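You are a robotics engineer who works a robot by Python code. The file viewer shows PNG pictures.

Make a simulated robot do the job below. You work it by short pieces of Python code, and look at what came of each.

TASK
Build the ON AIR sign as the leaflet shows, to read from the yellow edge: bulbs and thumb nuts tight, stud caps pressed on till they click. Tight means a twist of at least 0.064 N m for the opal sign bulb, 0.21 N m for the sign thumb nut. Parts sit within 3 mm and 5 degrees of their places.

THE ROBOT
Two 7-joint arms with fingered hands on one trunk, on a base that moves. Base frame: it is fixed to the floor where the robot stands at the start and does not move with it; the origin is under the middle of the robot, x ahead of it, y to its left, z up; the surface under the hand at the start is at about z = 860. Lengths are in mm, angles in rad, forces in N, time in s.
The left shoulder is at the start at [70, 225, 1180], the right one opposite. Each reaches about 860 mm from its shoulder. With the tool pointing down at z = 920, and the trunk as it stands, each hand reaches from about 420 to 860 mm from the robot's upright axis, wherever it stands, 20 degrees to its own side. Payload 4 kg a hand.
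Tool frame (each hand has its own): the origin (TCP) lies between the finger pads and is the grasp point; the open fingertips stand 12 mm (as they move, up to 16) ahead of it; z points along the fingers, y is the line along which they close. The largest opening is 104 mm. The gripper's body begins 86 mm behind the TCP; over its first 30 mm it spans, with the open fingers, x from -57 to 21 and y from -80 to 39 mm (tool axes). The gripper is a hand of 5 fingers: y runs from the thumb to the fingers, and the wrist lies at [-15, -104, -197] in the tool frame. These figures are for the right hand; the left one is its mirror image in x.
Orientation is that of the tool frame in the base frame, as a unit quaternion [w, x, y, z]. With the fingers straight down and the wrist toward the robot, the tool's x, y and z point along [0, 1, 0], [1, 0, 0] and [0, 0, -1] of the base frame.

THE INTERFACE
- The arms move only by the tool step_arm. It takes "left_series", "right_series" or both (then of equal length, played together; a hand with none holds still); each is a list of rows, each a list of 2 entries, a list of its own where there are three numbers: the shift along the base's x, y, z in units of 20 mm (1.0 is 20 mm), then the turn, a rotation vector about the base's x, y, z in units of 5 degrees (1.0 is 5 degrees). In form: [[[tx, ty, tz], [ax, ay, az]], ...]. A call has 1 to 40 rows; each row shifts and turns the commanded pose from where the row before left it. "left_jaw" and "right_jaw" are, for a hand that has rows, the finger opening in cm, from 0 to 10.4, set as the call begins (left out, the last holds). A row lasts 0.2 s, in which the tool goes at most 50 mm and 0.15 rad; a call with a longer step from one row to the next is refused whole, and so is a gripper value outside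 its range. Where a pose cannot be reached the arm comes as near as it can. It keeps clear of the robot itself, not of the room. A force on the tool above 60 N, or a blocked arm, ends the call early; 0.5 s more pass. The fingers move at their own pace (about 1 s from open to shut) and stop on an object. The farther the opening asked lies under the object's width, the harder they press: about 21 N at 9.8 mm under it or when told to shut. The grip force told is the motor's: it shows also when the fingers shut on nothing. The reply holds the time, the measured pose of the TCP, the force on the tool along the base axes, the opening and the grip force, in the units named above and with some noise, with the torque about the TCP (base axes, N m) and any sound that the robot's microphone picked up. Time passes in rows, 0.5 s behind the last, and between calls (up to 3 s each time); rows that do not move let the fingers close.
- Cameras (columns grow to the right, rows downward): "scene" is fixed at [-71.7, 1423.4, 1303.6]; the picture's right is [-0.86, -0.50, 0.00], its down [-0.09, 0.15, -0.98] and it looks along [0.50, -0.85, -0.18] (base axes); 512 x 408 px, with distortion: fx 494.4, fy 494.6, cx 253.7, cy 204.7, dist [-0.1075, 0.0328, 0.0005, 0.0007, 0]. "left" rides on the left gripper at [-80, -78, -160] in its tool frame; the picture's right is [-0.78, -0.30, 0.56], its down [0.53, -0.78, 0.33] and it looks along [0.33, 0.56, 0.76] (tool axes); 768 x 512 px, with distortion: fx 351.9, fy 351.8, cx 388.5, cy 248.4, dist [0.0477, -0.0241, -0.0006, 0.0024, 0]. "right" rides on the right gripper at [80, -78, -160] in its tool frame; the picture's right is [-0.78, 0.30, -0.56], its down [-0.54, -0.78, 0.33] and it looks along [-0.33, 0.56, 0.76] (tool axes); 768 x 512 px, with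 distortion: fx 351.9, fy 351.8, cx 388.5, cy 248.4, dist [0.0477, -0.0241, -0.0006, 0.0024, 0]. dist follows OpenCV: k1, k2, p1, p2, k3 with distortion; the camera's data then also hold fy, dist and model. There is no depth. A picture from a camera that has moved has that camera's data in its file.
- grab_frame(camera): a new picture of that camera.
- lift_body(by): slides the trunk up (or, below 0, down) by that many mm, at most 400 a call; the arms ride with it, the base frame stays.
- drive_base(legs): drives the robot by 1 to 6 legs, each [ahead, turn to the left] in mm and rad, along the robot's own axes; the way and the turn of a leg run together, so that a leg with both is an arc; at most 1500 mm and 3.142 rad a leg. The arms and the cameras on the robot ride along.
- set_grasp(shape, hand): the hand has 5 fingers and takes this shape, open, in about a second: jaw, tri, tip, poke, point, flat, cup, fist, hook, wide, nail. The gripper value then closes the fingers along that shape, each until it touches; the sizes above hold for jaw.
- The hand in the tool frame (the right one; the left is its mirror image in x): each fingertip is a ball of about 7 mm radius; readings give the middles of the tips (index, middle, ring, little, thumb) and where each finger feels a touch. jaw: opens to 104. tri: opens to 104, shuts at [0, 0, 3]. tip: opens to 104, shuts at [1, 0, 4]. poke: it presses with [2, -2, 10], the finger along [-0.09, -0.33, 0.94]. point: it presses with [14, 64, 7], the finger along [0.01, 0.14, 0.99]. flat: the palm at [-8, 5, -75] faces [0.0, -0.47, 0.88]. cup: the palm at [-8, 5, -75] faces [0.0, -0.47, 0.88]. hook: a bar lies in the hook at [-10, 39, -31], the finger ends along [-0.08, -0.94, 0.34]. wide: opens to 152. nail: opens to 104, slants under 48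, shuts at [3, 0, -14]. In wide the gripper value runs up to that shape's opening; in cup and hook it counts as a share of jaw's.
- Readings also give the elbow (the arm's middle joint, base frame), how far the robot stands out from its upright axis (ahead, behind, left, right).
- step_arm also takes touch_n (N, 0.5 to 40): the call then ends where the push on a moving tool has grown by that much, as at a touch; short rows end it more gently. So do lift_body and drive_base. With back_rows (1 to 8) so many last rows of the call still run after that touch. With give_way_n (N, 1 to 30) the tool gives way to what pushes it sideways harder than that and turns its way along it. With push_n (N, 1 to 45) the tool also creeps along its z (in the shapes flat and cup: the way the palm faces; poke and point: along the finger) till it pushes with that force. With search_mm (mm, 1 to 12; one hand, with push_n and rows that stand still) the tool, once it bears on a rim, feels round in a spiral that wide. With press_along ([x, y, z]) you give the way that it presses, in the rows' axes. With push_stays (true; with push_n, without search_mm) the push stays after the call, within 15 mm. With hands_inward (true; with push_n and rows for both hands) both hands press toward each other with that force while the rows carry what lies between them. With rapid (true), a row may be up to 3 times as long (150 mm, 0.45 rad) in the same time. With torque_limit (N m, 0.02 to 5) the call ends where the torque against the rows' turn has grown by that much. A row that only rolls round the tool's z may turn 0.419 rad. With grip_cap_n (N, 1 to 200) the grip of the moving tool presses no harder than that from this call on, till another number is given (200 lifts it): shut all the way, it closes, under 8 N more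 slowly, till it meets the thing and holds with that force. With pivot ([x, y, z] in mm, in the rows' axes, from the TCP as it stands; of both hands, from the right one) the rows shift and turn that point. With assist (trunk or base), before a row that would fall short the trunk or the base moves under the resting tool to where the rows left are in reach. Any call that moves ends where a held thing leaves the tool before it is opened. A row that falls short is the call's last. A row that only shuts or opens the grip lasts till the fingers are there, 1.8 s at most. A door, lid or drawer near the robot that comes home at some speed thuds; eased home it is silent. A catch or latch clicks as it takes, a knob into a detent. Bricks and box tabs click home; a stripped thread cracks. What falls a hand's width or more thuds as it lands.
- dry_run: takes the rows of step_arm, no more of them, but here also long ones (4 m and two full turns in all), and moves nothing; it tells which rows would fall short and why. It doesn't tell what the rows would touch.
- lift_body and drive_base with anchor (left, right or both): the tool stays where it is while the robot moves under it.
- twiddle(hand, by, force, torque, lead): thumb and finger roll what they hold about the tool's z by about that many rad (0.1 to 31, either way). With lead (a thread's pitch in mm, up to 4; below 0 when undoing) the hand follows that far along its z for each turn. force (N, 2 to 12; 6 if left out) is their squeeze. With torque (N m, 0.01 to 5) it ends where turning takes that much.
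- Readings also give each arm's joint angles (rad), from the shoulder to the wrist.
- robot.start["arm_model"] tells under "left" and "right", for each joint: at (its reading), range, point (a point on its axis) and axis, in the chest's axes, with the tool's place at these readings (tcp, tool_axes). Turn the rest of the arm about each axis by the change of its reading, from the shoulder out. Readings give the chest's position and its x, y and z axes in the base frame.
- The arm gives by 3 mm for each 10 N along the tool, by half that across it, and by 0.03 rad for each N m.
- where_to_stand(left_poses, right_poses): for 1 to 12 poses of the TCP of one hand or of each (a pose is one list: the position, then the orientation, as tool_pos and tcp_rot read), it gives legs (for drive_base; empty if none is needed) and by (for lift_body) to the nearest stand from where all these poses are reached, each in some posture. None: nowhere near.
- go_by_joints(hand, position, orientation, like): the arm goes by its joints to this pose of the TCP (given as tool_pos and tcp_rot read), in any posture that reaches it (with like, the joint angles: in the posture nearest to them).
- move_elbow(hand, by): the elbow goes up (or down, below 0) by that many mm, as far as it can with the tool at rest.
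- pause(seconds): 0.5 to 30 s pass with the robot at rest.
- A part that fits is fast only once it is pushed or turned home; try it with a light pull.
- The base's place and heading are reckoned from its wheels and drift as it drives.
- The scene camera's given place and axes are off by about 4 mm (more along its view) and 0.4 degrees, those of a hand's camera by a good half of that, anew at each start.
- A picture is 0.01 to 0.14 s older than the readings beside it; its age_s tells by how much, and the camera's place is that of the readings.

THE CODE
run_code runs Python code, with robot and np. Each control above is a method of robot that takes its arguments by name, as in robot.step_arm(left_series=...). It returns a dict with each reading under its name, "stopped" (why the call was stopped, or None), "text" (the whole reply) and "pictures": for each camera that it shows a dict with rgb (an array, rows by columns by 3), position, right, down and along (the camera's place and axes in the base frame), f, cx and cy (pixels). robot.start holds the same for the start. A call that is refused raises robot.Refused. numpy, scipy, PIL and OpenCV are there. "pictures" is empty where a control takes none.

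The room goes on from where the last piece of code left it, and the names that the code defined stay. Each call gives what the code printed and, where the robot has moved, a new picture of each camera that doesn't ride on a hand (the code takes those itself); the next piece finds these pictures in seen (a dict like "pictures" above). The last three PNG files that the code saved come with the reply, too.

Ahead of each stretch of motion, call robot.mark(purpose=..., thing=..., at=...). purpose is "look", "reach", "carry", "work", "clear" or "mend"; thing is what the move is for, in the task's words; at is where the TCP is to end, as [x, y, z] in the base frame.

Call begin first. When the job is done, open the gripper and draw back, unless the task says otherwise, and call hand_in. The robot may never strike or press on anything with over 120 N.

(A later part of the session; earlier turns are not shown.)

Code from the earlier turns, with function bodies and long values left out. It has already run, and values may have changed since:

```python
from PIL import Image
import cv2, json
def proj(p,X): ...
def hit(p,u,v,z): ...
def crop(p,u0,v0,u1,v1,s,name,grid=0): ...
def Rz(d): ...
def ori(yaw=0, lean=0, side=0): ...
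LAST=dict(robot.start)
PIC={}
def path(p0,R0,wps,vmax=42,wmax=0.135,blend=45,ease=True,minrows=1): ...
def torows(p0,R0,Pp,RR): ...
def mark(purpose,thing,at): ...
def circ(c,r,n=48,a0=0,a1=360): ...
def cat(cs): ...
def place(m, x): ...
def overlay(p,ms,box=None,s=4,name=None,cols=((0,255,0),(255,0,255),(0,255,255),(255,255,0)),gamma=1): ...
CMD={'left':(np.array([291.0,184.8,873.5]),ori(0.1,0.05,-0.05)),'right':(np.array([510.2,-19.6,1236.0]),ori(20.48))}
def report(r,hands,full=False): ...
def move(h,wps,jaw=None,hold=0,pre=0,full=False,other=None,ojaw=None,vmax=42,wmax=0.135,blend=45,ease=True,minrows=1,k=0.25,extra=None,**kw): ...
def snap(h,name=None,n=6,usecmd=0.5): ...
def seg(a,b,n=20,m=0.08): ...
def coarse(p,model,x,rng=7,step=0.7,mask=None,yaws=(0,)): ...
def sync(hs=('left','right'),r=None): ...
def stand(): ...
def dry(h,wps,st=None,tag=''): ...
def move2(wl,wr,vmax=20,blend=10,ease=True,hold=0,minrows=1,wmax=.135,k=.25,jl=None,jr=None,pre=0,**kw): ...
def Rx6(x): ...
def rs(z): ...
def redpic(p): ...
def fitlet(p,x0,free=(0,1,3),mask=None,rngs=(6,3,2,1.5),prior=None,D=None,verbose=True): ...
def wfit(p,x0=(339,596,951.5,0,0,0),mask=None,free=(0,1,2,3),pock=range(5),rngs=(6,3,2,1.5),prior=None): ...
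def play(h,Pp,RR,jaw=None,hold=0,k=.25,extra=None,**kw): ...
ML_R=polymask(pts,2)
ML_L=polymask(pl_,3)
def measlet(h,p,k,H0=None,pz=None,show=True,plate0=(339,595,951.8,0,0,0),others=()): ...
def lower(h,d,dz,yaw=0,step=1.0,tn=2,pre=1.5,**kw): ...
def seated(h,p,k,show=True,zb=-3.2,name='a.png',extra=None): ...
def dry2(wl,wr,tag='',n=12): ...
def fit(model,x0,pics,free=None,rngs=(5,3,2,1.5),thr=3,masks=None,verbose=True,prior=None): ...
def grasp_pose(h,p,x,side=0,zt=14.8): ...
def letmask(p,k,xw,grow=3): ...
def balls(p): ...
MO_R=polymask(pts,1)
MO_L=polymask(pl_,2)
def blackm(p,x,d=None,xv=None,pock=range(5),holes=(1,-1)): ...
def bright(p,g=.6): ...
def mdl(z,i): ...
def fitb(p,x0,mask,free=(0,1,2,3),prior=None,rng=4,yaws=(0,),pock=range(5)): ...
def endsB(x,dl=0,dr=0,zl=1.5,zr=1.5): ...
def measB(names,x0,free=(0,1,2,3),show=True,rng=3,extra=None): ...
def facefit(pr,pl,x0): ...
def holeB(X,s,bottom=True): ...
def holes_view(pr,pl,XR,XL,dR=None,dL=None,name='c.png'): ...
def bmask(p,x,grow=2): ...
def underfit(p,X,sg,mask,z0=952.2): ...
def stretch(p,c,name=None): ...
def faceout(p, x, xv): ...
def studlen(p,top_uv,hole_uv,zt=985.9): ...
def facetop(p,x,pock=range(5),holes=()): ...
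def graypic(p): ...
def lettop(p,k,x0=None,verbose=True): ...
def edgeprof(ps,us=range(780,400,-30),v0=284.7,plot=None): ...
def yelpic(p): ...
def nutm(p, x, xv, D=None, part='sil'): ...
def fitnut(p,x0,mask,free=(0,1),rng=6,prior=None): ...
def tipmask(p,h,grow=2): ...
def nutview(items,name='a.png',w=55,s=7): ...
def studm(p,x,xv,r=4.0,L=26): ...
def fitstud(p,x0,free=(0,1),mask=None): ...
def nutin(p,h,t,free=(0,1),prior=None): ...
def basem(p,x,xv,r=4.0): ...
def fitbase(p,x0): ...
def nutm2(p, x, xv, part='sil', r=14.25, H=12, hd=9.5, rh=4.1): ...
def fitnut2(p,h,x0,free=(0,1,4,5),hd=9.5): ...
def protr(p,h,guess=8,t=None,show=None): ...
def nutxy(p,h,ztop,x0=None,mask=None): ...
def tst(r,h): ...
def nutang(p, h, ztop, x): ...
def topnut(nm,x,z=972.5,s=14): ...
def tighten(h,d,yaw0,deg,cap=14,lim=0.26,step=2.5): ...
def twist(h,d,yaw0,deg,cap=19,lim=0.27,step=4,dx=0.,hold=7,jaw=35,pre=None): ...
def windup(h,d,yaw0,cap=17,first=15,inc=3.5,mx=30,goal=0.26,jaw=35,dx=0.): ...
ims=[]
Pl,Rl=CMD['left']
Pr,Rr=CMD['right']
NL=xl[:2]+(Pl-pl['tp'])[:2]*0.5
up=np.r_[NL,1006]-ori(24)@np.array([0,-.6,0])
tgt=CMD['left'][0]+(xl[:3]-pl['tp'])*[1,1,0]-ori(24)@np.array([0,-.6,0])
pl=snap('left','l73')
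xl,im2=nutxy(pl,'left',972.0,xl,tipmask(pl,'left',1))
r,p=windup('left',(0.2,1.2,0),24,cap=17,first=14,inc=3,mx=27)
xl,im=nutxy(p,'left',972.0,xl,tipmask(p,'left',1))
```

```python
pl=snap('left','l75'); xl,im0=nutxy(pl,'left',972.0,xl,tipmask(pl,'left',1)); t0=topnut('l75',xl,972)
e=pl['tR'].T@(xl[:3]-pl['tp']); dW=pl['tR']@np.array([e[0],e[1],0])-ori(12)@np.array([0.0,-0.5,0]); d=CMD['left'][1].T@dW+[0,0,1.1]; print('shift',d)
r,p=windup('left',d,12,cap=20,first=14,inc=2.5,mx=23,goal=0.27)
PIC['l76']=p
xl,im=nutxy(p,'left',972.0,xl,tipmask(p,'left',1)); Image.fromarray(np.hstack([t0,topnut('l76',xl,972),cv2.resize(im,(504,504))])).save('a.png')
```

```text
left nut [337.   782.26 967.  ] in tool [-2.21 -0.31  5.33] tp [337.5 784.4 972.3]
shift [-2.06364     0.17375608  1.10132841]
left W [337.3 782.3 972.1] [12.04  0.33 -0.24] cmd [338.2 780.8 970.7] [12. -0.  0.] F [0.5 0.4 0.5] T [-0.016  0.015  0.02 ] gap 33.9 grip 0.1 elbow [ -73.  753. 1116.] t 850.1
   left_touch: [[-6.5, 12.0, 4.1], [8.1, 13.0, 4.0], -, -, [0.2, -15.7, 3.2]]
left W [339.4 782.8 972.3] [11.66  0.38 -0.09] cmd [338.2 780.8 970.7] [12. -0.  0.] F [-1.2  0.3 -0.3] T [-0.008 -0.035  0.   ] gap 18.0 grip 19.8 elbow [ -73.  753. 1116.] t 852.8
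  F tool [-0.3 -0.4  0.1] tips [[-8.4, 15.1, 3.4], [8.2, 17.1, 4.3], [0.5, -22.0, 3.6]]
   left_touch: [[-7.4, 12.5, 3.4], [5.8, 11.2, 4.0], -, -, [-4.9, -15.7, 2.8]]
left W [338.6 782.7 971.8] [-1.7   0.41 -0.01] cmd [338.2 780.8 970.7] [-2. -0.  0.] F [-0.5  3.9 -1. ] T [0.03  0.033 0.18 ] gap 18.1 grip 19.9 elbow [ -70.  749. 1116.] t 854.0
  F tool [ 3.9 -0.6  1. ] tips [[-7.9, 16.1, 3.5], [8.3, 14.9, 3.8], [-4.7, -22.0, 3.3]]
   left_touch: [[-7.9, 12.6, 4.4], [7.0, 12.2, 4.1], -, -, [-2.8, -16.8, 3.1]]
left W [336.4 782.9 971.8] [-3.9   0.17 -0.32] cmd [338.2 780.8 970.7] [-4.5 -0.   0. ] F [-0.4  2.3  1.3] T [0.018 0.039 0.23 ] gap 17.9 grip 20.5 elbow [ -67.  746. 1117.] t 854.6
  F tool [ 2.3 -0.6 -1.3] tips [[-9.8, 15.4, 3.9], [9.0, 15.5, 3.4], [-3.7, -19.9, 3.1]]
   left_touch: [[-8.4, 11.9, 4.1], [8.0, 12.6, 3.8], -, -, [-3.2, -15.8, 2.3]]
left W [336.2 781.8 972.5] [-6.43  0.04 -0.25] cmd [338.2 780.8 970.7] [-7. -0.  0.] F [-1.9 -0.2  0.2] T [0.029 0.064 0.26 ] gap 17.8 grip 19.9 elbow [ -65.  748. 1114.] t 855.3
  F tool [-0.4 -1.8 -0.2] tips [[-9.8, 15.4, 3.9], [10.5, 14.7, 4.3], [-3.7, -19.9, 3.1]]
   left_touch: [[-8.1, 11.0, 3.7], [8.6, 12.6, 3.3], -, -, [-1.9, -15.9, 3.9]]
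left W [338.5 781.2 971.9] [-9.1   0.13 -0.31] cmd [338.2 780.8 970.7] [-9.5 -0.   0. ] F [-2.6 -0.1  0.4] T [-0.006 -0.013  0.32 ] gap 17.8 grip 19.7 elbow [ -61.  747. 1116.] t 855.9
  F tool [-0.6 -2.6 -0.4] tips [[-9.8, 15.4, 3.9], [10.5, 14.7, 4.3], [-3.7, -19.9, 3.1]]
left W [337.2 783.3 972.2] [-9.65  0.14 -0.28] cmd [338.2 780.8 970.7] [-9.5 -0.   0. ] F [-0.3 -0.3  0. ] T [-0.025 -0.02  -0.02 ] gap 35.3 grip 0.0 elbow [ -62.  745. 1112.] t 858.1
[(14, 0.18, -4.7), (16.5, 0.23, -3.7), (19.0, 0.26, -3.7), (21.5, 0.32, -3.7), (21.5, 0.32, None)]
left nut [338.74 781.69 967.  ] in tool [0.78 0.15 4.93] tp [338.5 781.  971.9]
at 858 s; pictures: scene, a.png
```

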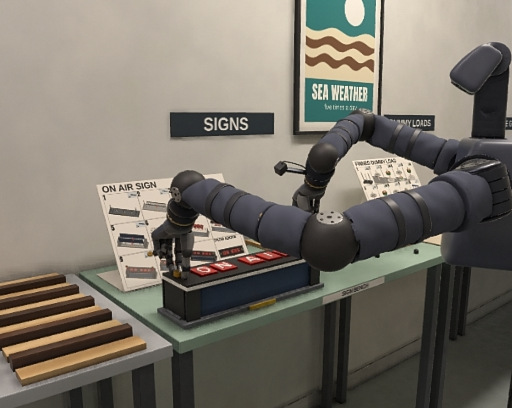

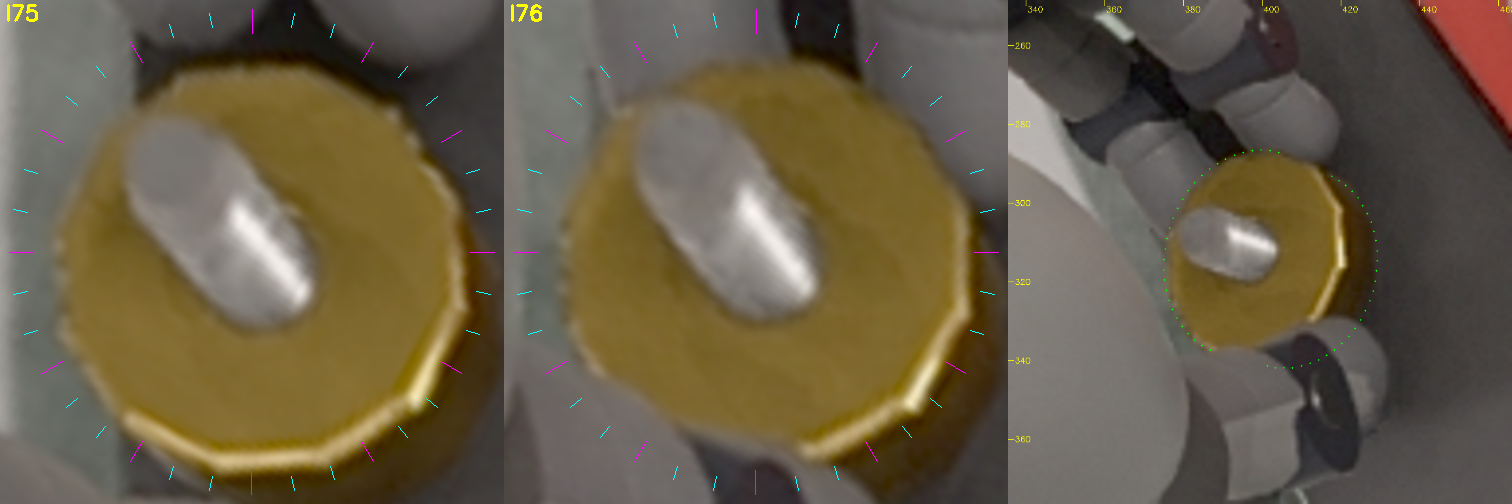

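```python
s0=stand(); print(s0)
C1=np.array([362,33,873.]); C2=np.array([316,-117,873.])
for dh in (0,-10,-18,-25,-32):
    st=(s0[0],s0[1],s0[2]+dh,s0[3]); print('--- turn',dh)
    for yw in (-20,-45):
        dry('left',[((380,500,1050),ori(-10)),((380,250,1020),ori(yw)),(C1+[0,0,50],ori(yw)),(C1,ori(yw))],st=st,tag=f'cap1 yaw{yw}')
    dry('left',[((338,781,1040),ori(25)),((338,781,985),ori(25))],st=st,tag='studL')
    dry('right',[((338,412,1040),ori(20)),((338,412,985),ori(20))],st=st,tag='studR')
    dry('right',[((440,200,1020),ori(0)),((430,0,980),ori(0)),(C2+[0,0,50],ori(-10)),(C2,ori(-10))],st=st,tag='cap2')
```

```text
(np.float64(-102.45503952433971), np.float64(202.9491100554691), np.float64(28.375569093893418), np.float64(1173.0999999999997))
--- turn 0
cap1 yaw-20 left left: row 2, 3, 4 (row 2: the arm would meet the other arm; short by 215.0 mm and 0.14 rad; no clear posture reaches the last pose from here; it does with the tool turned by [-0.524, -0.035, 0.0] rad about the base axes
cap1 yaw-45 left left: row 2, 3, 4 (row 2: the arm would meet the other arm; short by 204.0 mm and 0.489 rad; no clear posture reaches the last pose from here; it does with the tool turned by [-0.471, -0.209, 0.0] rad about the base axes
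studL left every row is in reach
studR right every row is in reach
cap2 right right: row 3, 4 (row 3: joint 4 at its end ; short by 113.0 mm and 0.122 rad; the last pose is in reach with the trunk moved by 50.0 mm
--- turn -10
cap1 yaw-20 left left: row 2, 3, 4 (row 2: the arm would meet the other arm; short by 167.0 mm and 0.122 rad; no clear posture reaches the last pose from here; it does with the tool turned by [-0.14, -0.227, 0.0] rad about the base axes
cap1 yaw-45 left left: row 2, 3, 4 (row 2: the arm would meet the other arm; short by 149.0 mm and 0.367 rad; another posture of the arm reaches the last pose
studL left every row is in reach
studR right every row is in reach
cap2 right right: row 3 (row 3: joint 4 at its end ; short by 63.0 mm and 0.052 rad; another posture of the arm reaches the last pose
--- turn -18
cap1 yaw-20 left left: row 2, 3, 4 (row 2: the arm would meet the other arm; short by 112.0 mm and 0.07 rad; another posture of the arm reaches the last pose
cap1 yaw-45 left left: row 2, 3, 4 (row 2: the arm would meet the other arm; short by 88.0 mm and 0.227 rad; another posture of the arm reaches the last pose
studL left every row is in reach
studR right every row is in reach
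cap2 right every row is in reach
--- turn -25
cap1 yaw-20 left left: row 2, 3, 4 (row 2: the arm would meet the other arm; short by 59.0 mm and 0.052 rad; another posture of the arm reaches the last pose
cap1 yaw-45 left left: row 2, 3, 4 (row 2: the arm would meet the other arm; short by 29.0 mm and 0.07 rad; another posture of the arm reaches the last pose
studL left every row is in reach
studR right every row is in reach
cap2 right every row is in reach
--- turn -32
cap1 yaw-20 left left: row 3, 4 (row 3: the arm would meet the other arm; short by 241.0 mm and 0.0 rad; another posture of the arm reaches the last pose
cap1 yaw-45 left left: row 3, 4 (row 3: the arm would meet the other arm; short by 206.0 mm and 0.0 rad; the last pose is in reach with the trunk moved by 50.0 mm
studL left every row is in reach
studR right every row is in reach
cap2 right every row is in reach
at 858 s; pictures: scene
```

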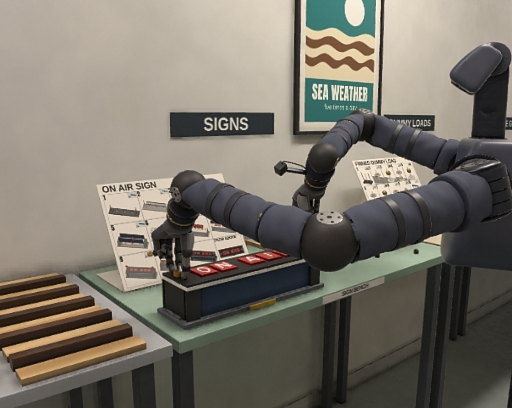

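```python
def tost(wps,st):
    s=stand(); M=Rz(s[2]-st[2]); c=np.array([s[0],s[1],s[3]]); return [(M@(np.array(p,float)-[st[0],st[1],st[3]])+c,M@R) for p,R in wps]
def dryb(wl,wr,tag=''):
    a={}
    for h,w in (('left',wl),('right',wr)):
        a[h+'_series']=torows(*CMD[h],[np.array(p,float) for p,R in w],[R for p,R in w])
    r=robot.dry_run(**a); print(tag,r['text'].split('\n')[0][:420])
for dh in (-24,-28):
  st=(s0[0],s0[1],s0[2]+dh,s0[3])
  for yl,yr in ((-45,35),(-30,40)):
    l0=[((338,781,1015),ori(-5)),((290,690,1060),ori(15))]; r0=[((345,390,1030),ori(-10)),((390,280,1040),ori(25))]
    wl=l0+tost([((400,300,1020),ori(-20)),(C1+[0,0,50],ori(yl)),(C1,ori(yl)),(C1+[0,10,60],ori(yl)),((400,300,1040),ori(-15)),((380,600,1050),ori(10)),((338,781,1035),ori(25)),((338,781,985),ori(25))],st)
    wr=r0+tost([((380,-60,1000),ori(20)),(C2+[0,0,50],ori(yr)),(C2,ori(yr)),(C2+[0,0,60],ori(yr)),((400,0,1020),ori(30)),((400,230,1050),ori(30)),((338,412,1035),ori(35)),((338,412,985),ori(35))],st)
    dryb(wl,wr,f'{dh} {yl} {yr}')
```

```text
-24 -45 35 right hand would fall short: row 4, 7, 8, 9, 10 (row 4: joint 7 at its end (1 is at the shoulder); short by 23.0 mm and 0.052 rad; another posture of the arm reaches the last pose; with assist the robot looks for a place from which the rows are in reach)
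-24 -30 40 right hand would fall short: row 4, 5, 6, 7 (row 4: joint 7 at its end (1 is at the shoulder); short by 38.0 mm and 0.122 rad; another posture of the arm reaches the last pose; with assist the robot looks for a place from which the rows are in reach)
-28 -45 35 right hand would fall short: row 4, 6, 8, 9, 10 (row 4: joint 7 at its end (1 is at the shoulder); short by 16.0 mm and 0.035 rad; another posture of the arm reaches the last pose; with assist the robot looks for a place from which the rows are in reach)
-28 -30 40 right hand would fall short: row 4, 5, 6, 7 (row 4: joint 7 at its end (1 is at the shoulder); short by 34.0 mm and 0.105 rad; another posture of the arm reaches the last pose; with assist the robot looks for a place from which the rows are in reach)
at 858 s; pictures: scene
```

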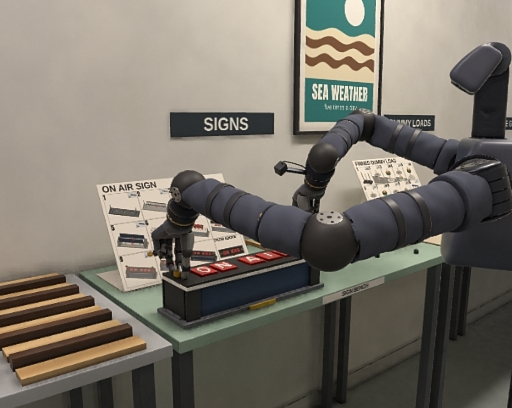

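```python
for dh in (-25,):
  st=(s0[0],s0[1],s0[2]+dh,s0[3])
  for yl,yr in ((-45,20),(-45,10),(-55,10),(-55,0),(-45,-10)):
    l0=[((338,781,1015),ori(-5)),((290,690,1060),ori(15))]; r0=[((345,390,1030),ori(-10)),((390,280,1040),ori(20))]
    wl=l0+tost([((400,300,1020),ori(-20)),(C1+[0,0,50],ori(yl)),(C1,ori(yl)),(C1+[0,10,60],ori(yl)),((400,300,1040),ori(-15)),((380,600,1050),ori(10)),((338,781,1035),ori(25)),((338,781,985),ori(25))],st)
    wr=r0+tost([((390,-60,1000),ori(yr/2)),(C2+[0,0,50],ori(yr)),(C2,ori(yr)),(C2+[0,0,60],ori(yr)),((420,0,1020),ori(10)),((410,230,1050),ori(15)),((338,412,1035),ori(20)),((338,412,985),ori(20))],st)
    cL=C1+ori(yl)@[-80,-78,-160]; cR=C2+ori(yr)@[80,-78,-160]
    dryb(wl,wr,f'{dh} {yl} {yr} cams {np.linalg.norm(cL-cR):.0f}')
```

```text
-25 -45 20 cams 106 every row is in reach
-25 -45 10 cams 87 every row is in reach
-25 -55 10 cams 106 every row is in reach
-25 -55 0 cams 89 every row is in reach
-25 -45 -10 cams 56 every row is in reach
at 858 s; pictures: scene
```

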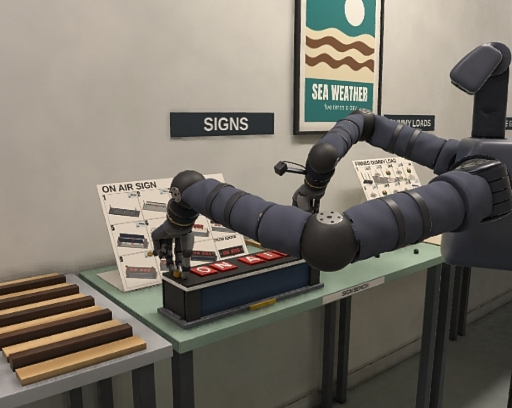

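```python
Pl,Rl=CMD['left']; Pr,Rr=CMD['right']
mark('clear','sign thumb nuts',(300,700,1055))
r=move2([(Pl+[0,0,40],Rl),((325,760,1040),ori(0)),((300,700,1055),ori(10))],[(Pr+[3,-12,18],ori(-15)),((390,290,1040),ori(20))],vmax=25,blend=15)
pl=snap('left','l77',n=3); pr=snap('right','r123',n=3)
mark('reach','stud caps',C2+[0,0,50])
robot.set_grasp(shape='tip',hand='left'); robot.set_grasp(shape='tip',hand='right')
r=robot.drive_base(legs=[[0,np.radians(-25)]]); LAST.update(r); sync(r=r); report(r,['left','right']); print(stand())
pl=snap('left','l78',n=3); pr=snap('right','r124',n=3)
Image.fromarray(np.vstack([np.hstack([PIC['l77']['rgb'],PIC['r123']['rgb']]),np.hstack([pl['rgb'],pr['rgb']])])).save('a.png')
```

```text
left W [ 301.1  701.  1054.1] [10.    0.17 -0.1 ] cmd [ 300.3  700.3 1054.9] [10.    0.04 -0.02] F [ 0.7  0.7 -0.4] T [-0.002 -0.022  0.02 ] gap 35.3 grip 0.0 elbow [ -94.  756. 1152.] t 860.5
right W [ 390.3  292.8 1039.3] [19.97  0.28  0.1 ] cmd [ 389.9  290.5 1039.8] [19.99  0.07  0.03] F [ 0.4 -0.9 -1.2] T [ 0.013 -0.006 -0.01 ] gap 34.7 grip 0.1 elbow [ 363.  -59. 1280.] t 860.5
left W [ 471.3  489.5 1055. ] [-14.53   0.2   -0.17] cmd [ 471.1  489.4 1054.6] [-14.53   0.2   -0.17] F [-0.6 -0.1 -0.6] T [-0.028 -0.011 -0.03 ] gap 97.9 grip 0.1 elbow [ 138.  705. 1148.] t 864.3
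right W [ 380.8   81.1 1040.8] [-4.57  0.16  0.07] cmd [ 381.1   81.1 1040.3] [-4.57  0.16  0.07] F [ 0.4 -0.9  0.2] T [ 0.011 -0.028 -0.02 ] gap 98.2 grip 0.1 elbow [ 214. -228. 1279.] t 864.3
(np.float64(-102.12668442434838), np.float64(203.49882173290524), np.float64(3.8938564015518535), np.float64(1173.4999999999998))
at 864 s; pictures: scene, a.png
```

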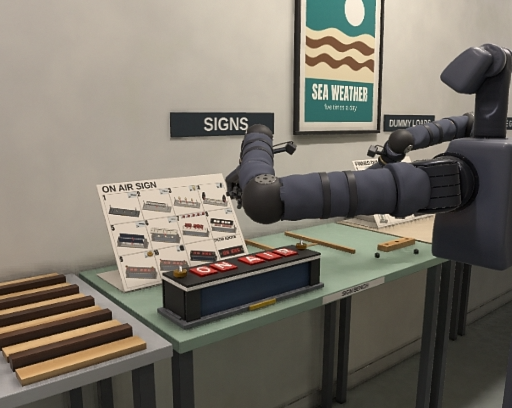

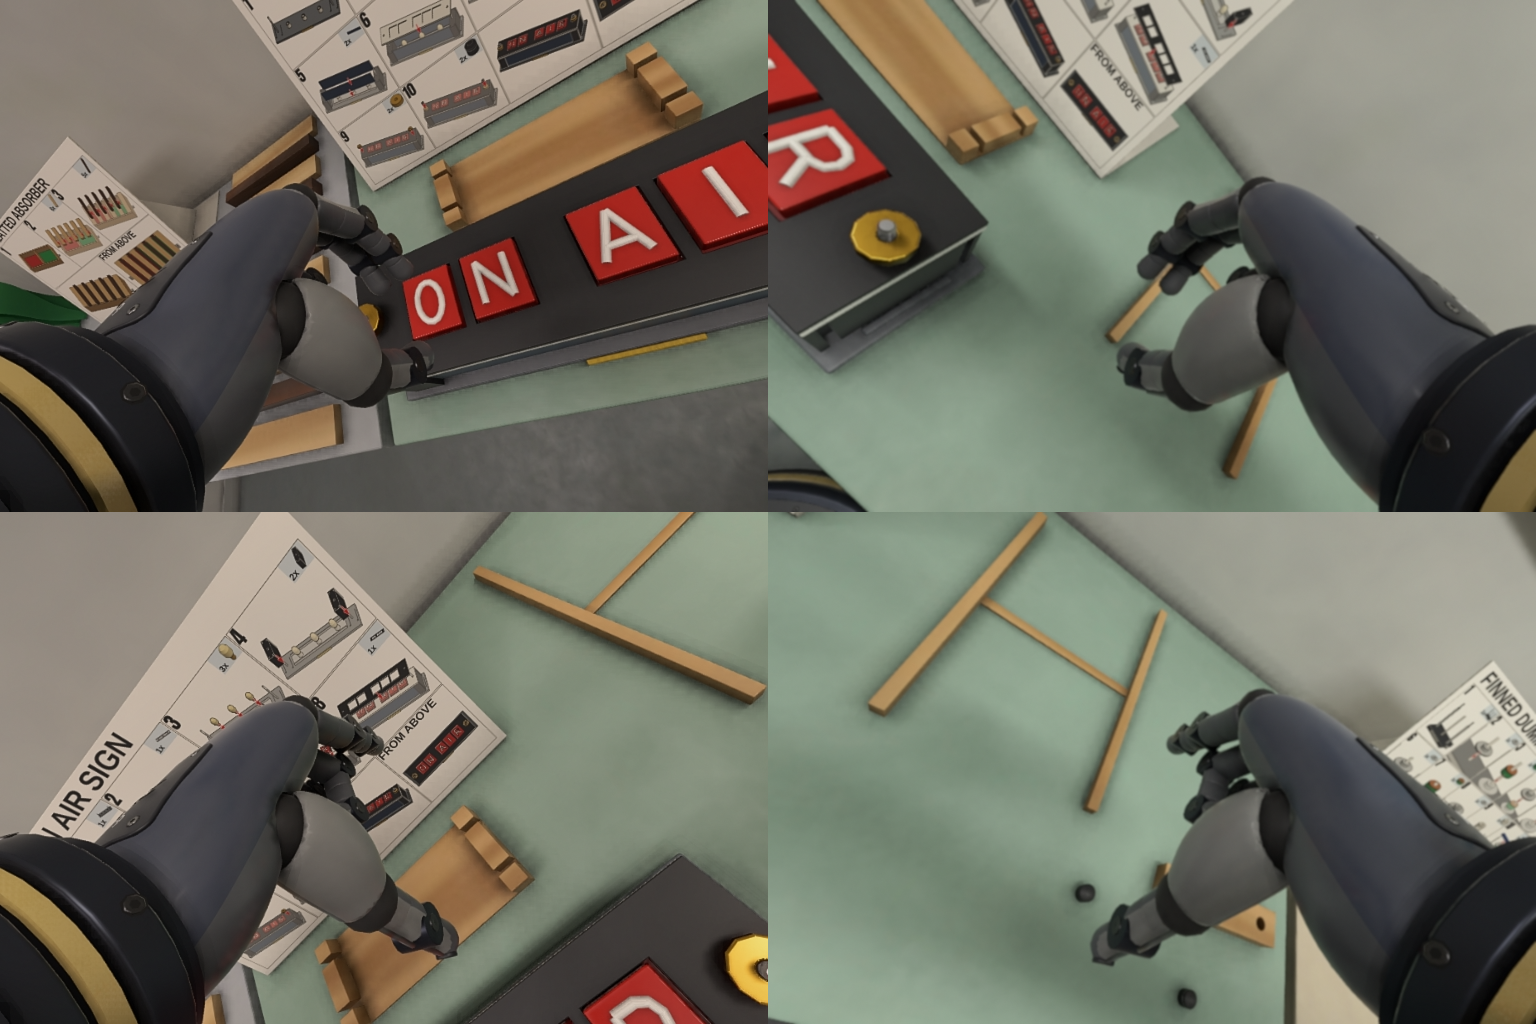

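```python
def capm(p,x,xv,D=None,part='sil'):
    # x: centre of the underside, tilt in x[4:6]; D = radius, shoulder height
    r,H=CD if D is None else D; C=Rx6(np.r_[xv[:3],0,xv[4:6]]).T@(p['position']-np.array(xv[:3])); a=np.degrees(np.arctan2(C[1],C[0])); x=np.r_[x[:3],0,x[4:6]]
    if part=='rim': return place(circ((0,0,H),r,14,a-70,a+70),x)
    cs=[circ((0,0,H),r,20,a+95,a+265),circ((0,0,0.2),r,20,a-85,a+85)]
    for s in(-1,1):
        t=np.radians(a+s*88); cs.append(seg((r*np.cos(t),r*np.sin(t),1.5),(r*np.cos(t),r*np.sin(t),H-1.5),6))
    return place(cat(cs),x)
CD=[8.3,13.]
ims=[]
for nm in ('l12','l3','l4','l13','l2','l11'):
    p=PIC[nm]; x0=np.r_[362,33,861,0,0,0.]
    s_,x0,f_=coarse(p,lambda x:capm(p,x,x0),x0,rng=8,step=1)
    z=fit(lambda z,i:capm(p,np.r_[z[:2],861,0,0,0],x0,z[2:4]),np.r_[x0[:2],CD],[p],rngs=(4,3,2,1.5))
    u,v=proj(p,np.r_[z[:2],868])[0].astype(int); ims.append(overlay(bright(p,.6),[capm(p,np.r_[z[:2],861,0,0,0],x0,z[2:4]),capm(p,np.r_[z[:2],861,0,0,0],x0,z[2:4],'rim')],[u-32,v-32,u+32,v+32],6))
CC=[]
for uv in ((1085-768,892-512),(1187-768,998-512)):
    c=hit(pr,*uv,868); x0=np.r_[c[:2],861,0,0,0]; x=fit(lambda x,i:capm(pr,x,x0),x0,[pr],free=(0,1),rngs=(3,2,1.5)); CC.append(x)
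    u,v=uv; ims.append(overlay(bright(pr,.5),[capm(pr,x,x)],[u-16,v-16,u+16,v+16],12))
Image.fromarray(np.vstack([np.hstack(ims[:4]),np.hstack(ims[4:])])).save('a.png')
```

```text
fit [365.57  32.49   7.83  11.54] n [52] med 0.04 sd [0.06 0.1  0.06 0.41]
fit [364.72  33.44   7.78  11.51] n [52] med 0.06 sd [0.13 0.07 0.06 0.21]
fit [363.72  33.91   7.75  11.46] n [52] med 0.04 sd [0.12 0.07 0.06 0.21]
fit [365.48  31.96   7.78  11.85] n [52] med 0.08 sd [0.08 0.12 0.07 0.58]
fit [363.17  34.15   7.74  11.35] n [52] med 0.04 sd [0.13 0.07 0.06 0.25]
fit [365.14  32.61   7.82  11.56] n [52] med 0.06 sd [0.09 0.13 0.08 0.71]
fit [368.47  35.6  861.     0.     0.     0.  ] n [43] med 0.41 sd [0.15 0.2 ]
fit [ 311.84 -102.74  861.      0.      0.      0.  ] n [39] med 0.3 sd [0.19 0.26]
at 864 s; pictures: a.png
```

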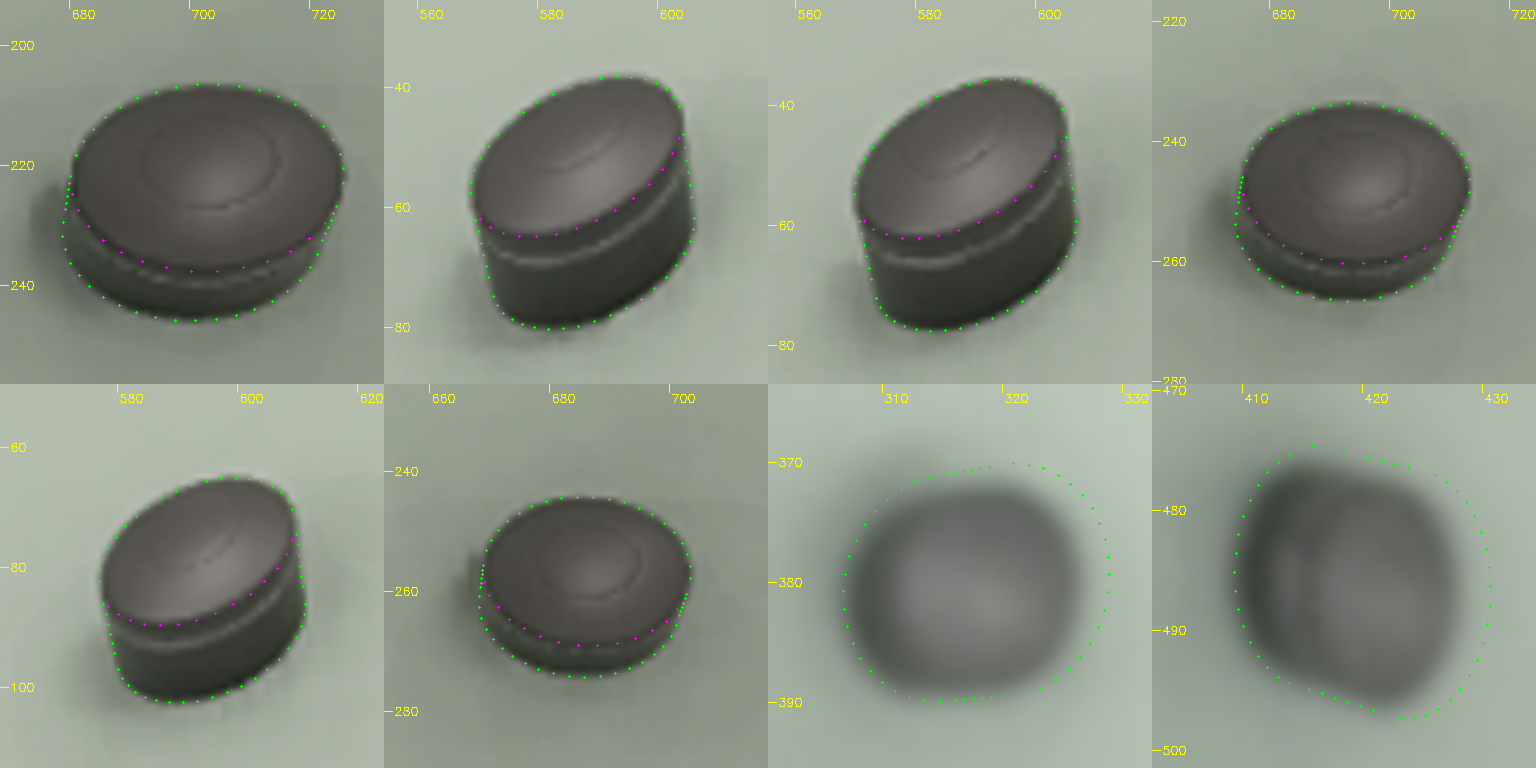

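```python
CD=[7.78,11.5]
def fitcap(p,x0,mask=None,free=(0,1),rng=4):
    x0=np.array(x0,float)
    if rng: s_,x0,f_=coarse(p,lambda x:capm(p,x,x0),x0,rng=rng,step=1,mask=mask)
    return fit(lambda x,i:capm(p,x,x0),x0,[p],free=free,rngs=(3,2,1.5),masks=[mask])
CC=[fitcap(pr,x) for x in CC]
h1=np.r_[CC[0][:2],910]; h2=np.r_[CC[1][:2],910]
wl=[((440,330,1045),ori(-25)),((385,110,975),ori(-45)),(h1+[0,8,18],ori(-50)),(h1,ori(-50))]
wr=[((390,-30,1010),ori(5)),((330,-100,945),ori(15)),(h2,ori(17))]
dry2(wl,wr); dryb(wl+[(h1-[0,0,38],ori(-50))],wr+[(h2,ori(17)),(h2-[0,0,38],ori(17))])
PL=path(*CMD['left'],wl,32,.135,25,True,1); PR=path(*CMD['right'],wr,32,.135,25,True,len(PL[0])); print(len(PL[0]),len(PR[0]))
print([round(np.linalg.norm((a+A@[-80,-78,-160])-(b+B@[80,-78,-160]))) for a,A,b,B in zip(*PL,*PR)])
```

```text
fit [367.76  36.11 861.     0.     0.     0.  ] n [52] med 0.2 sd [0.17 0.2 ]
fit [ 311.35 -101.85  861.      0.      0.      0.  ] n [52] med 0.33 sd [0.16 0.37]
 38 every row is in reach
 every row is in reach
18 18
[270, 261, 251, 240, 230, 220, 212, 204, 195, 184, 173, 162, 152, 141, 129, 114, 104, 102]
at 864 s; pictures: scene
```

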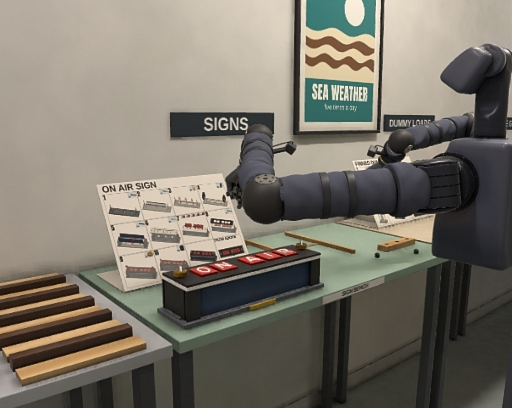

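```python
mark('reach','stud caps',h2)
r=move2(wl,wr,vmax=32,blend=25,jl=30,jr=30)
pl=snap('left','l79'); pr=snap('right','r125'); print(pl['tp'],pr['tp'],pl['tips'],pr['tips'])
cL=fitcap(pl,CC[0],tipmask(pl,'left',1),rng=6); cR=fitcap(pr,CC[1],tipmask(pr,'right',1),rng=6)
def capview(items,name='a.png',w=48,s=8,g=.5):
    ims=[]
    for p,x in items:
        u,v=proj(p,np.array(x[:3])+[0,0,7])[0].astype(int); ims.append(overlay(bright(p,g),[capm(p,x,x),capm(p,x,x,part='rim')],[u-w,v-w,u+w,v+w],s))
        print('cap in tool',np.round(p['tR'].T@(x[:3]-p['tp']),2))
    Image.fromarray(np.hstack(ims)).save(name)
capview([(pl,cL),(pr,cR)])
Image.fromarray(np.vstack([pl['rgb'],pr['rgb']])).save('b.png')
```

```text
left W [366.4  35.1 911.2] [-49.9   -0.08   0.22] cmd [367.7  35.9 910.2] [-49.98  -0.02   0.06] F [-0.6 -1.4  0. ] T [-0.006 -0.013  0.01 ] gap 30.1 grip 0.1 elbow [ 268.  430. 1078.] t 868.3
right W [ 311.2 -102.8  908.7] [17.23  0.28  0.05] cmd [ 311.3 -102.3  909.6] [17.06  0.07  0.01] F [-0.7 -0.4 -0.2] T [-0.004  0.009 -0.06 ] gap 29.7 grip 0.1 elbow [ -21. -347. 1155.] t 868.3
[366.37628856  35.08788051 911.20993433] [ 311.24215226 -102.77237886  908.71229654] [[-0.4, 22.6, 4.0], [9.2, -3.3, -47.1], [25.3, -7.3, -54.8], [36.5, -7.4, -61.5], [0.1, -22.8, 3.2]] [[-0.3, 22.3, 3.5], [-9.2, -4.0, -47.6], [-24.6, -6.8, -53.9], [-36.9, -9.2, -61.9], [-0.1, -23.0, 3.7]]
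fit [366.68  36.08 861.     0.     0.     0.  ] n [52] med 0.05 sd [0.08 0.07]
fit [ 311.61 -100.62  861.      0.      0.      0.  ] n [52] med 0.28 sd [0.16 0.11]
cap in tool [ 0.67 -0.5  50.21]
cap in tool [ 1.91  0.75 47.72]
at 868 s; pictures: scene, a.png, b.png
```

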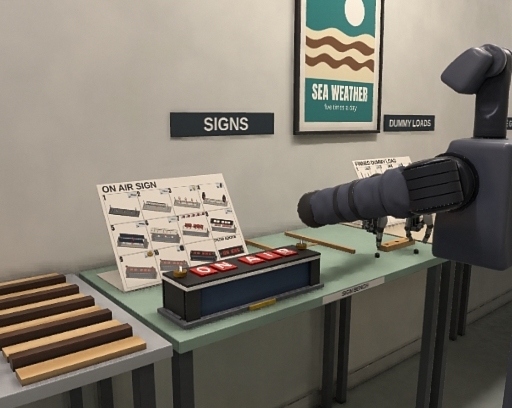

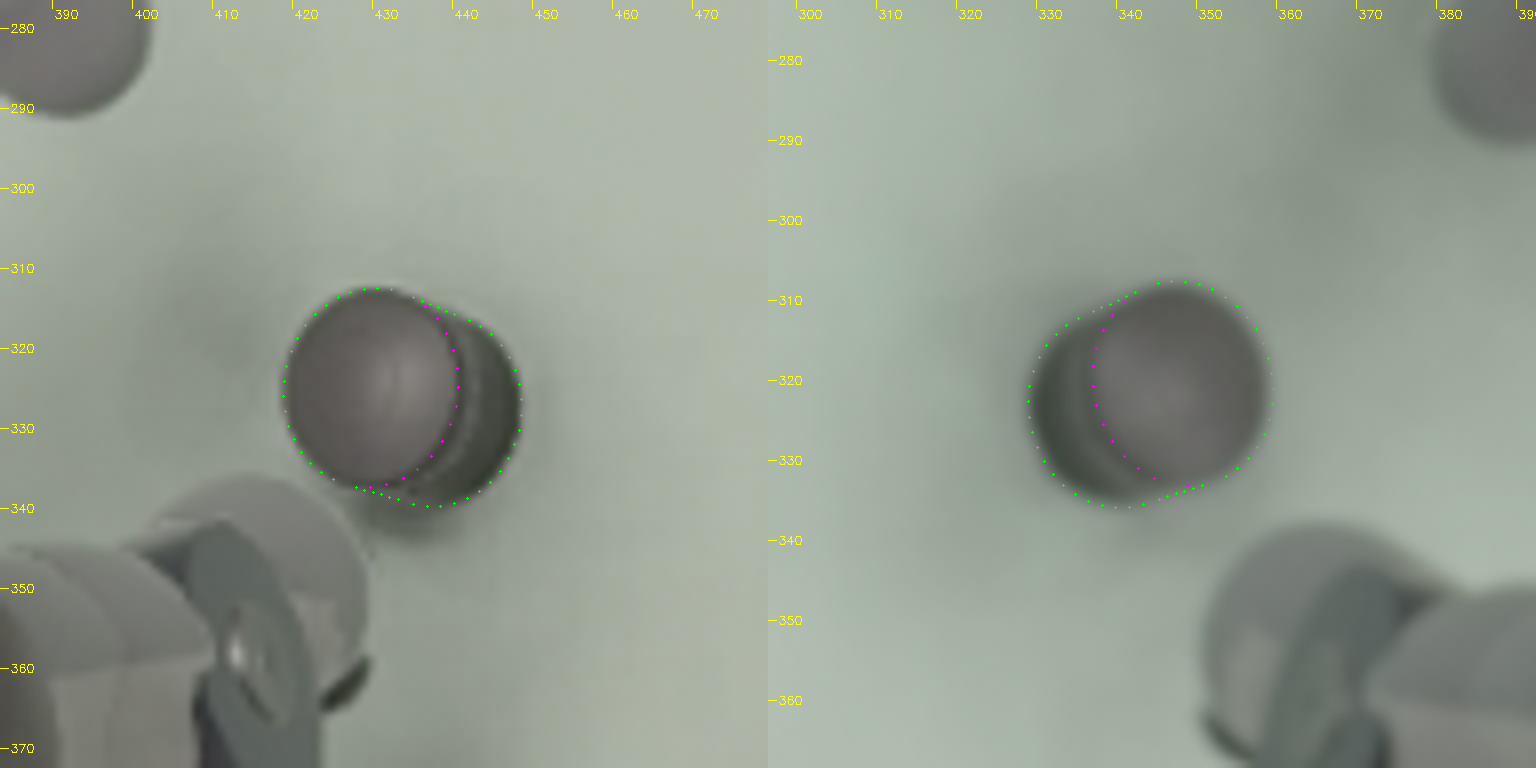

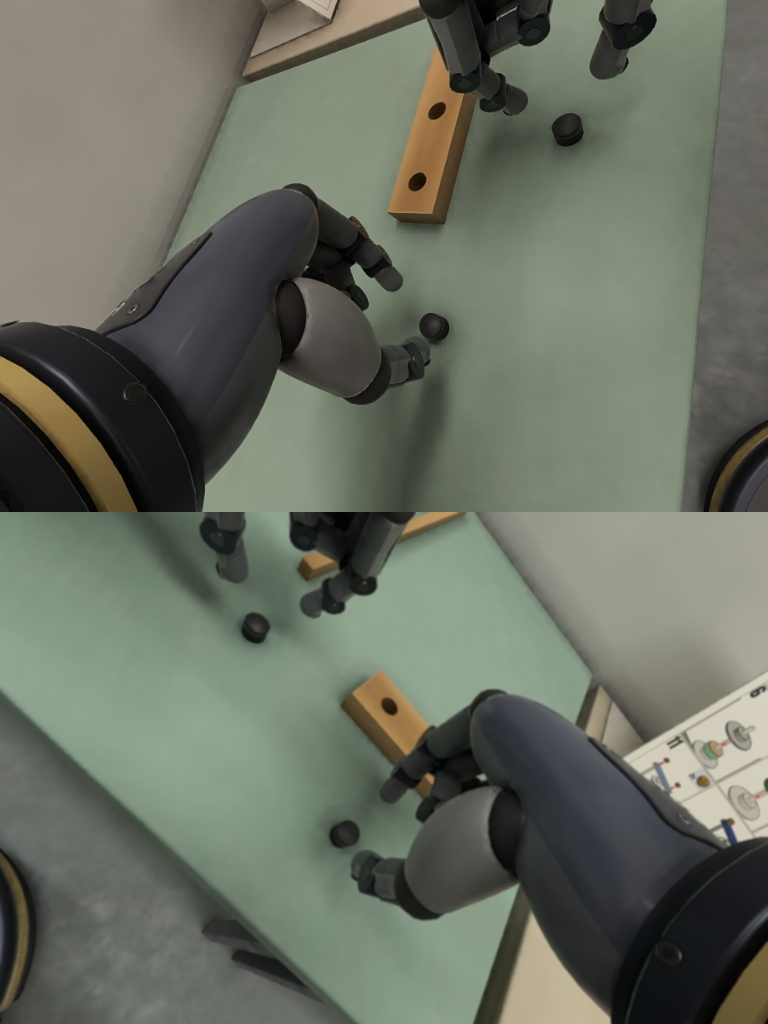

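```python
tL=CMD['left'][0]+(cL[:3]-pl['tp']); tL[2]=873.2
tR=CMD['right'][0]+(cR[:3]-pr['tp']); tR[2]=873.6
mark('reach','stud caps',tR)
r=move2([(tL+[0,0,14],None),(tL,None)],[(tR+[0,0,14],None),(tR,None)],vmax=5,blend=4,touch_n=4)
pl=snap('left','l80'); pr=snap('right','r126'); print(pl['tp'],pr['tp'])
cL=fitcap(pl,cL,tipmask(pl,'left',1)); cR=fitcap(pr,cR,tipmask(pr,'right',1))
capview([(pl,cL),(pr,cR)])
Image.fromarray(np.hstack([crop(bright(pl,.6),500,60,640,200,5,None,20),crop(bright(pr,.6),200,60,340,200,5,None,20)])).save('b.png')
```

```text
left W [368.4  35.8 872.6] [-49.86  -0.07   0.18] cmd [367.9  36.6 873. ] [-49.95  -0.03   0.09] F [ 0.1 -0.7 -0.2] T [-0.023  0.034  0.02 ] gap 30.1 grip 0.1 elbow [ 261.  431. 1060.] t 870.7
right W [ 311.7 -100.4  873.8] [17.21  0.22  0.1 ] cmd [ 311.7 -100.1  873.5] [17.1   0.11  0.04] F [ 0.3 -0.8  0.7] T [-0.016  0.015  0.01 ] gap 29.7 grip 0.0 elbow [  -5. -346. 1158.] t 870.7
[368.35229984  35.84524568 872.5511746 ] [ 311.67272586 -100.43611121  873.75684225]
fit [367.18  35.41 861.     0.     0.     0.  ] n [51] med 0.19 sd [0.1  0.08]
fit [ 311.38 -101.37  861.      0.      0.      0.  ] n [50] med 0.31 sd [0.18 0.1 ]
cap in tool [-1.21 -0.41 11.55]
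cap in tool [-0.83 -0.6  12.75]
at 871 s; pictures: scene, a.png, b.png
```

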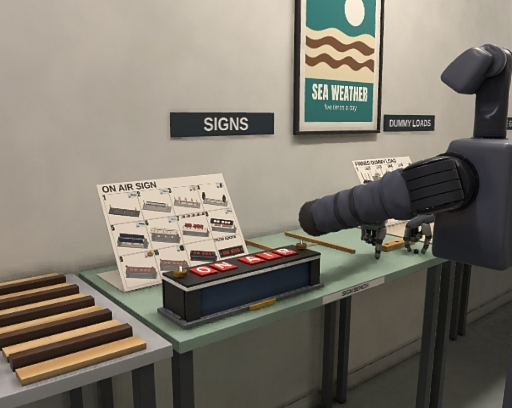

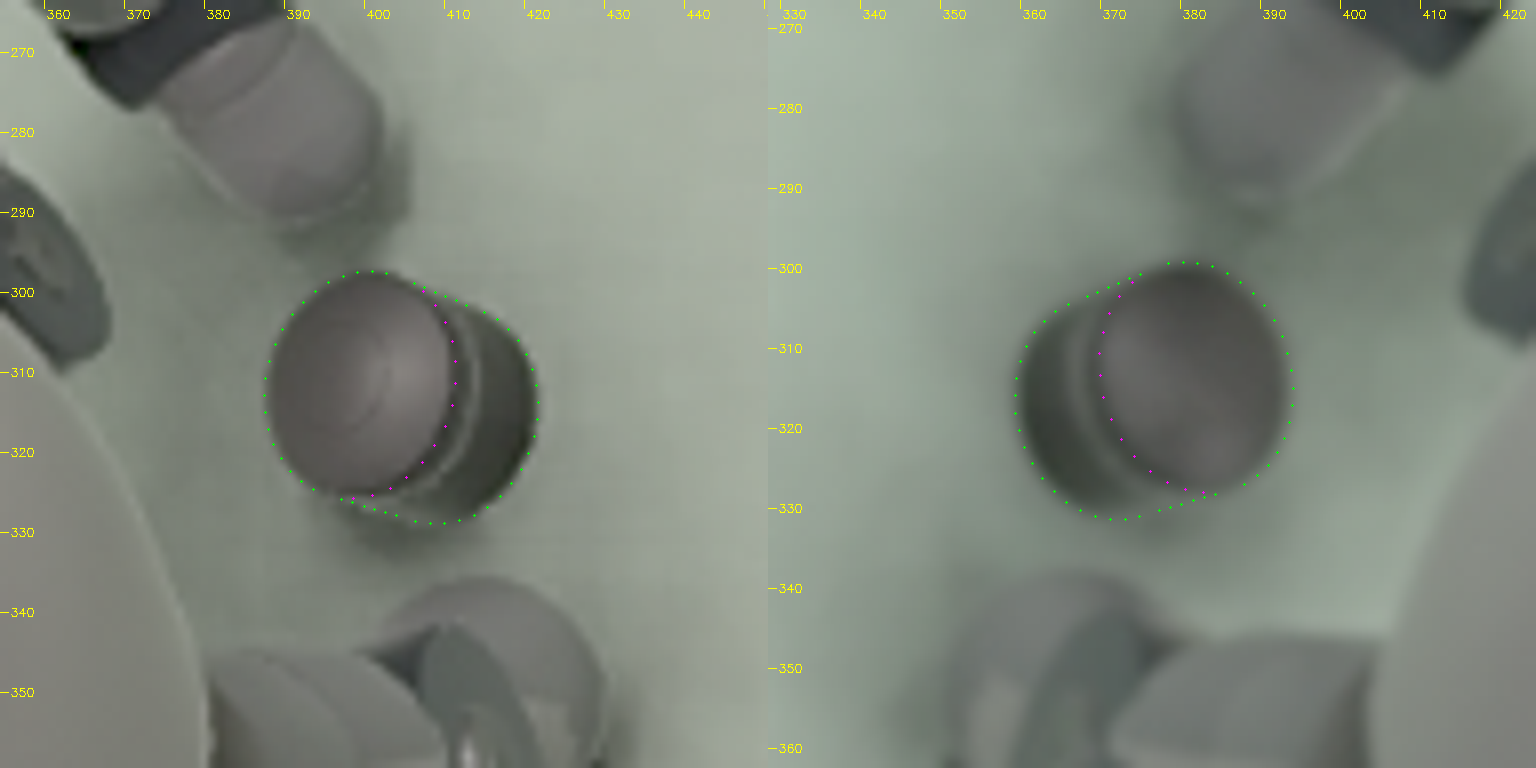

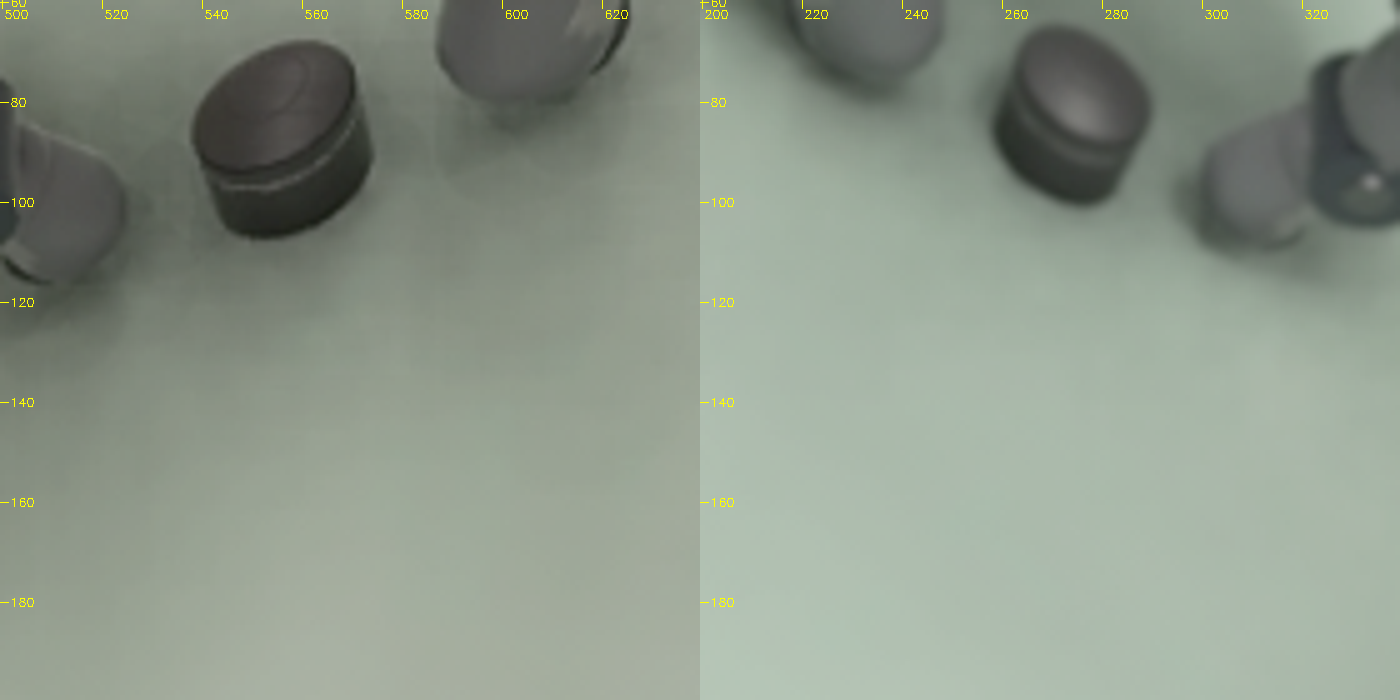

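```python
def ballm(p,c,a0,a1,r=7.7,n=16):
    d=c-p['position']; D=np.linalg.norm(d); d/=D; e1=p['right']-d*(p['right']@d); e1/=np.linalg.norm(e1); e2=np.cross(d,e1)
    t=np.radians(np.linspace(a0,a1,n)); P_=c-d*r*r/D+r*np.sqrt(1-(r/D)**2)*(np.cos(t)[:,None]*e1+np.sin(t)[:,None]*e2)
    return P_,(-np.sin(t)[:,None]*e1+np.cos(t)[:,None]*e2)
ims=[]
for h,p,q,c in (('left',pl,pr,cL),('right',pr,pl,cR)):
    tips=np.array(p['tips']); B=[p['tp']+p['tR']@tips[i] for i in (0,4)]
    for cam in (p,q):
        cc=fitcap(cam,c,tipmask(cam,h,1) if cam is p else None); off=cc[:3]-c[:3]; print(h,'cap seen by',('other','own')[cam is p],np.round(p['tR'].T@(cc[:3]-p['tp']),2))
        u,v=proj(cam,cc[:3]+[0,0,8])[0].astype(int); v=max(v,64)
        ims.append(overlay(bright(cam,.6),[capm(cam,cc,cc)]+[ballm(cam,b+off,0,345,n=24) for b in B],[u-64,v-64,u+64,v+64],6))
Image.fromarray(np.vstack([np.hstack(ims[:2]),np.hstack(ims[2:])])).save('a.png')
```

```text
fit [367.19  35.41 861.     0.     0.     0.  ] n [51] med 0.2 sd [0.1  0.08]
left cap seen by own [-1.21 -0.41 11.55]
fit [367.49  35.65 861.     0.     0.     0.  ] n [52] med 0.39 sd [0.18 0.15]
left cap seen by other [-0.82 -0.39 11.55]
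fit [ 311.38 -101.37  861.      0.      0.      0.  ] n [50] med 0.31 sd [0.18 0.1 ]
right cap seen by own [-0.83 -0.6  12.75]
fit [311.66 -99.78 861.     0.     0.     0.  ] n [52] med 0.2 sd [0.08 0.1 ]
right cap seen by other [ 0.61  0.13 12.76]
at 871 s; pictures: a.png
```

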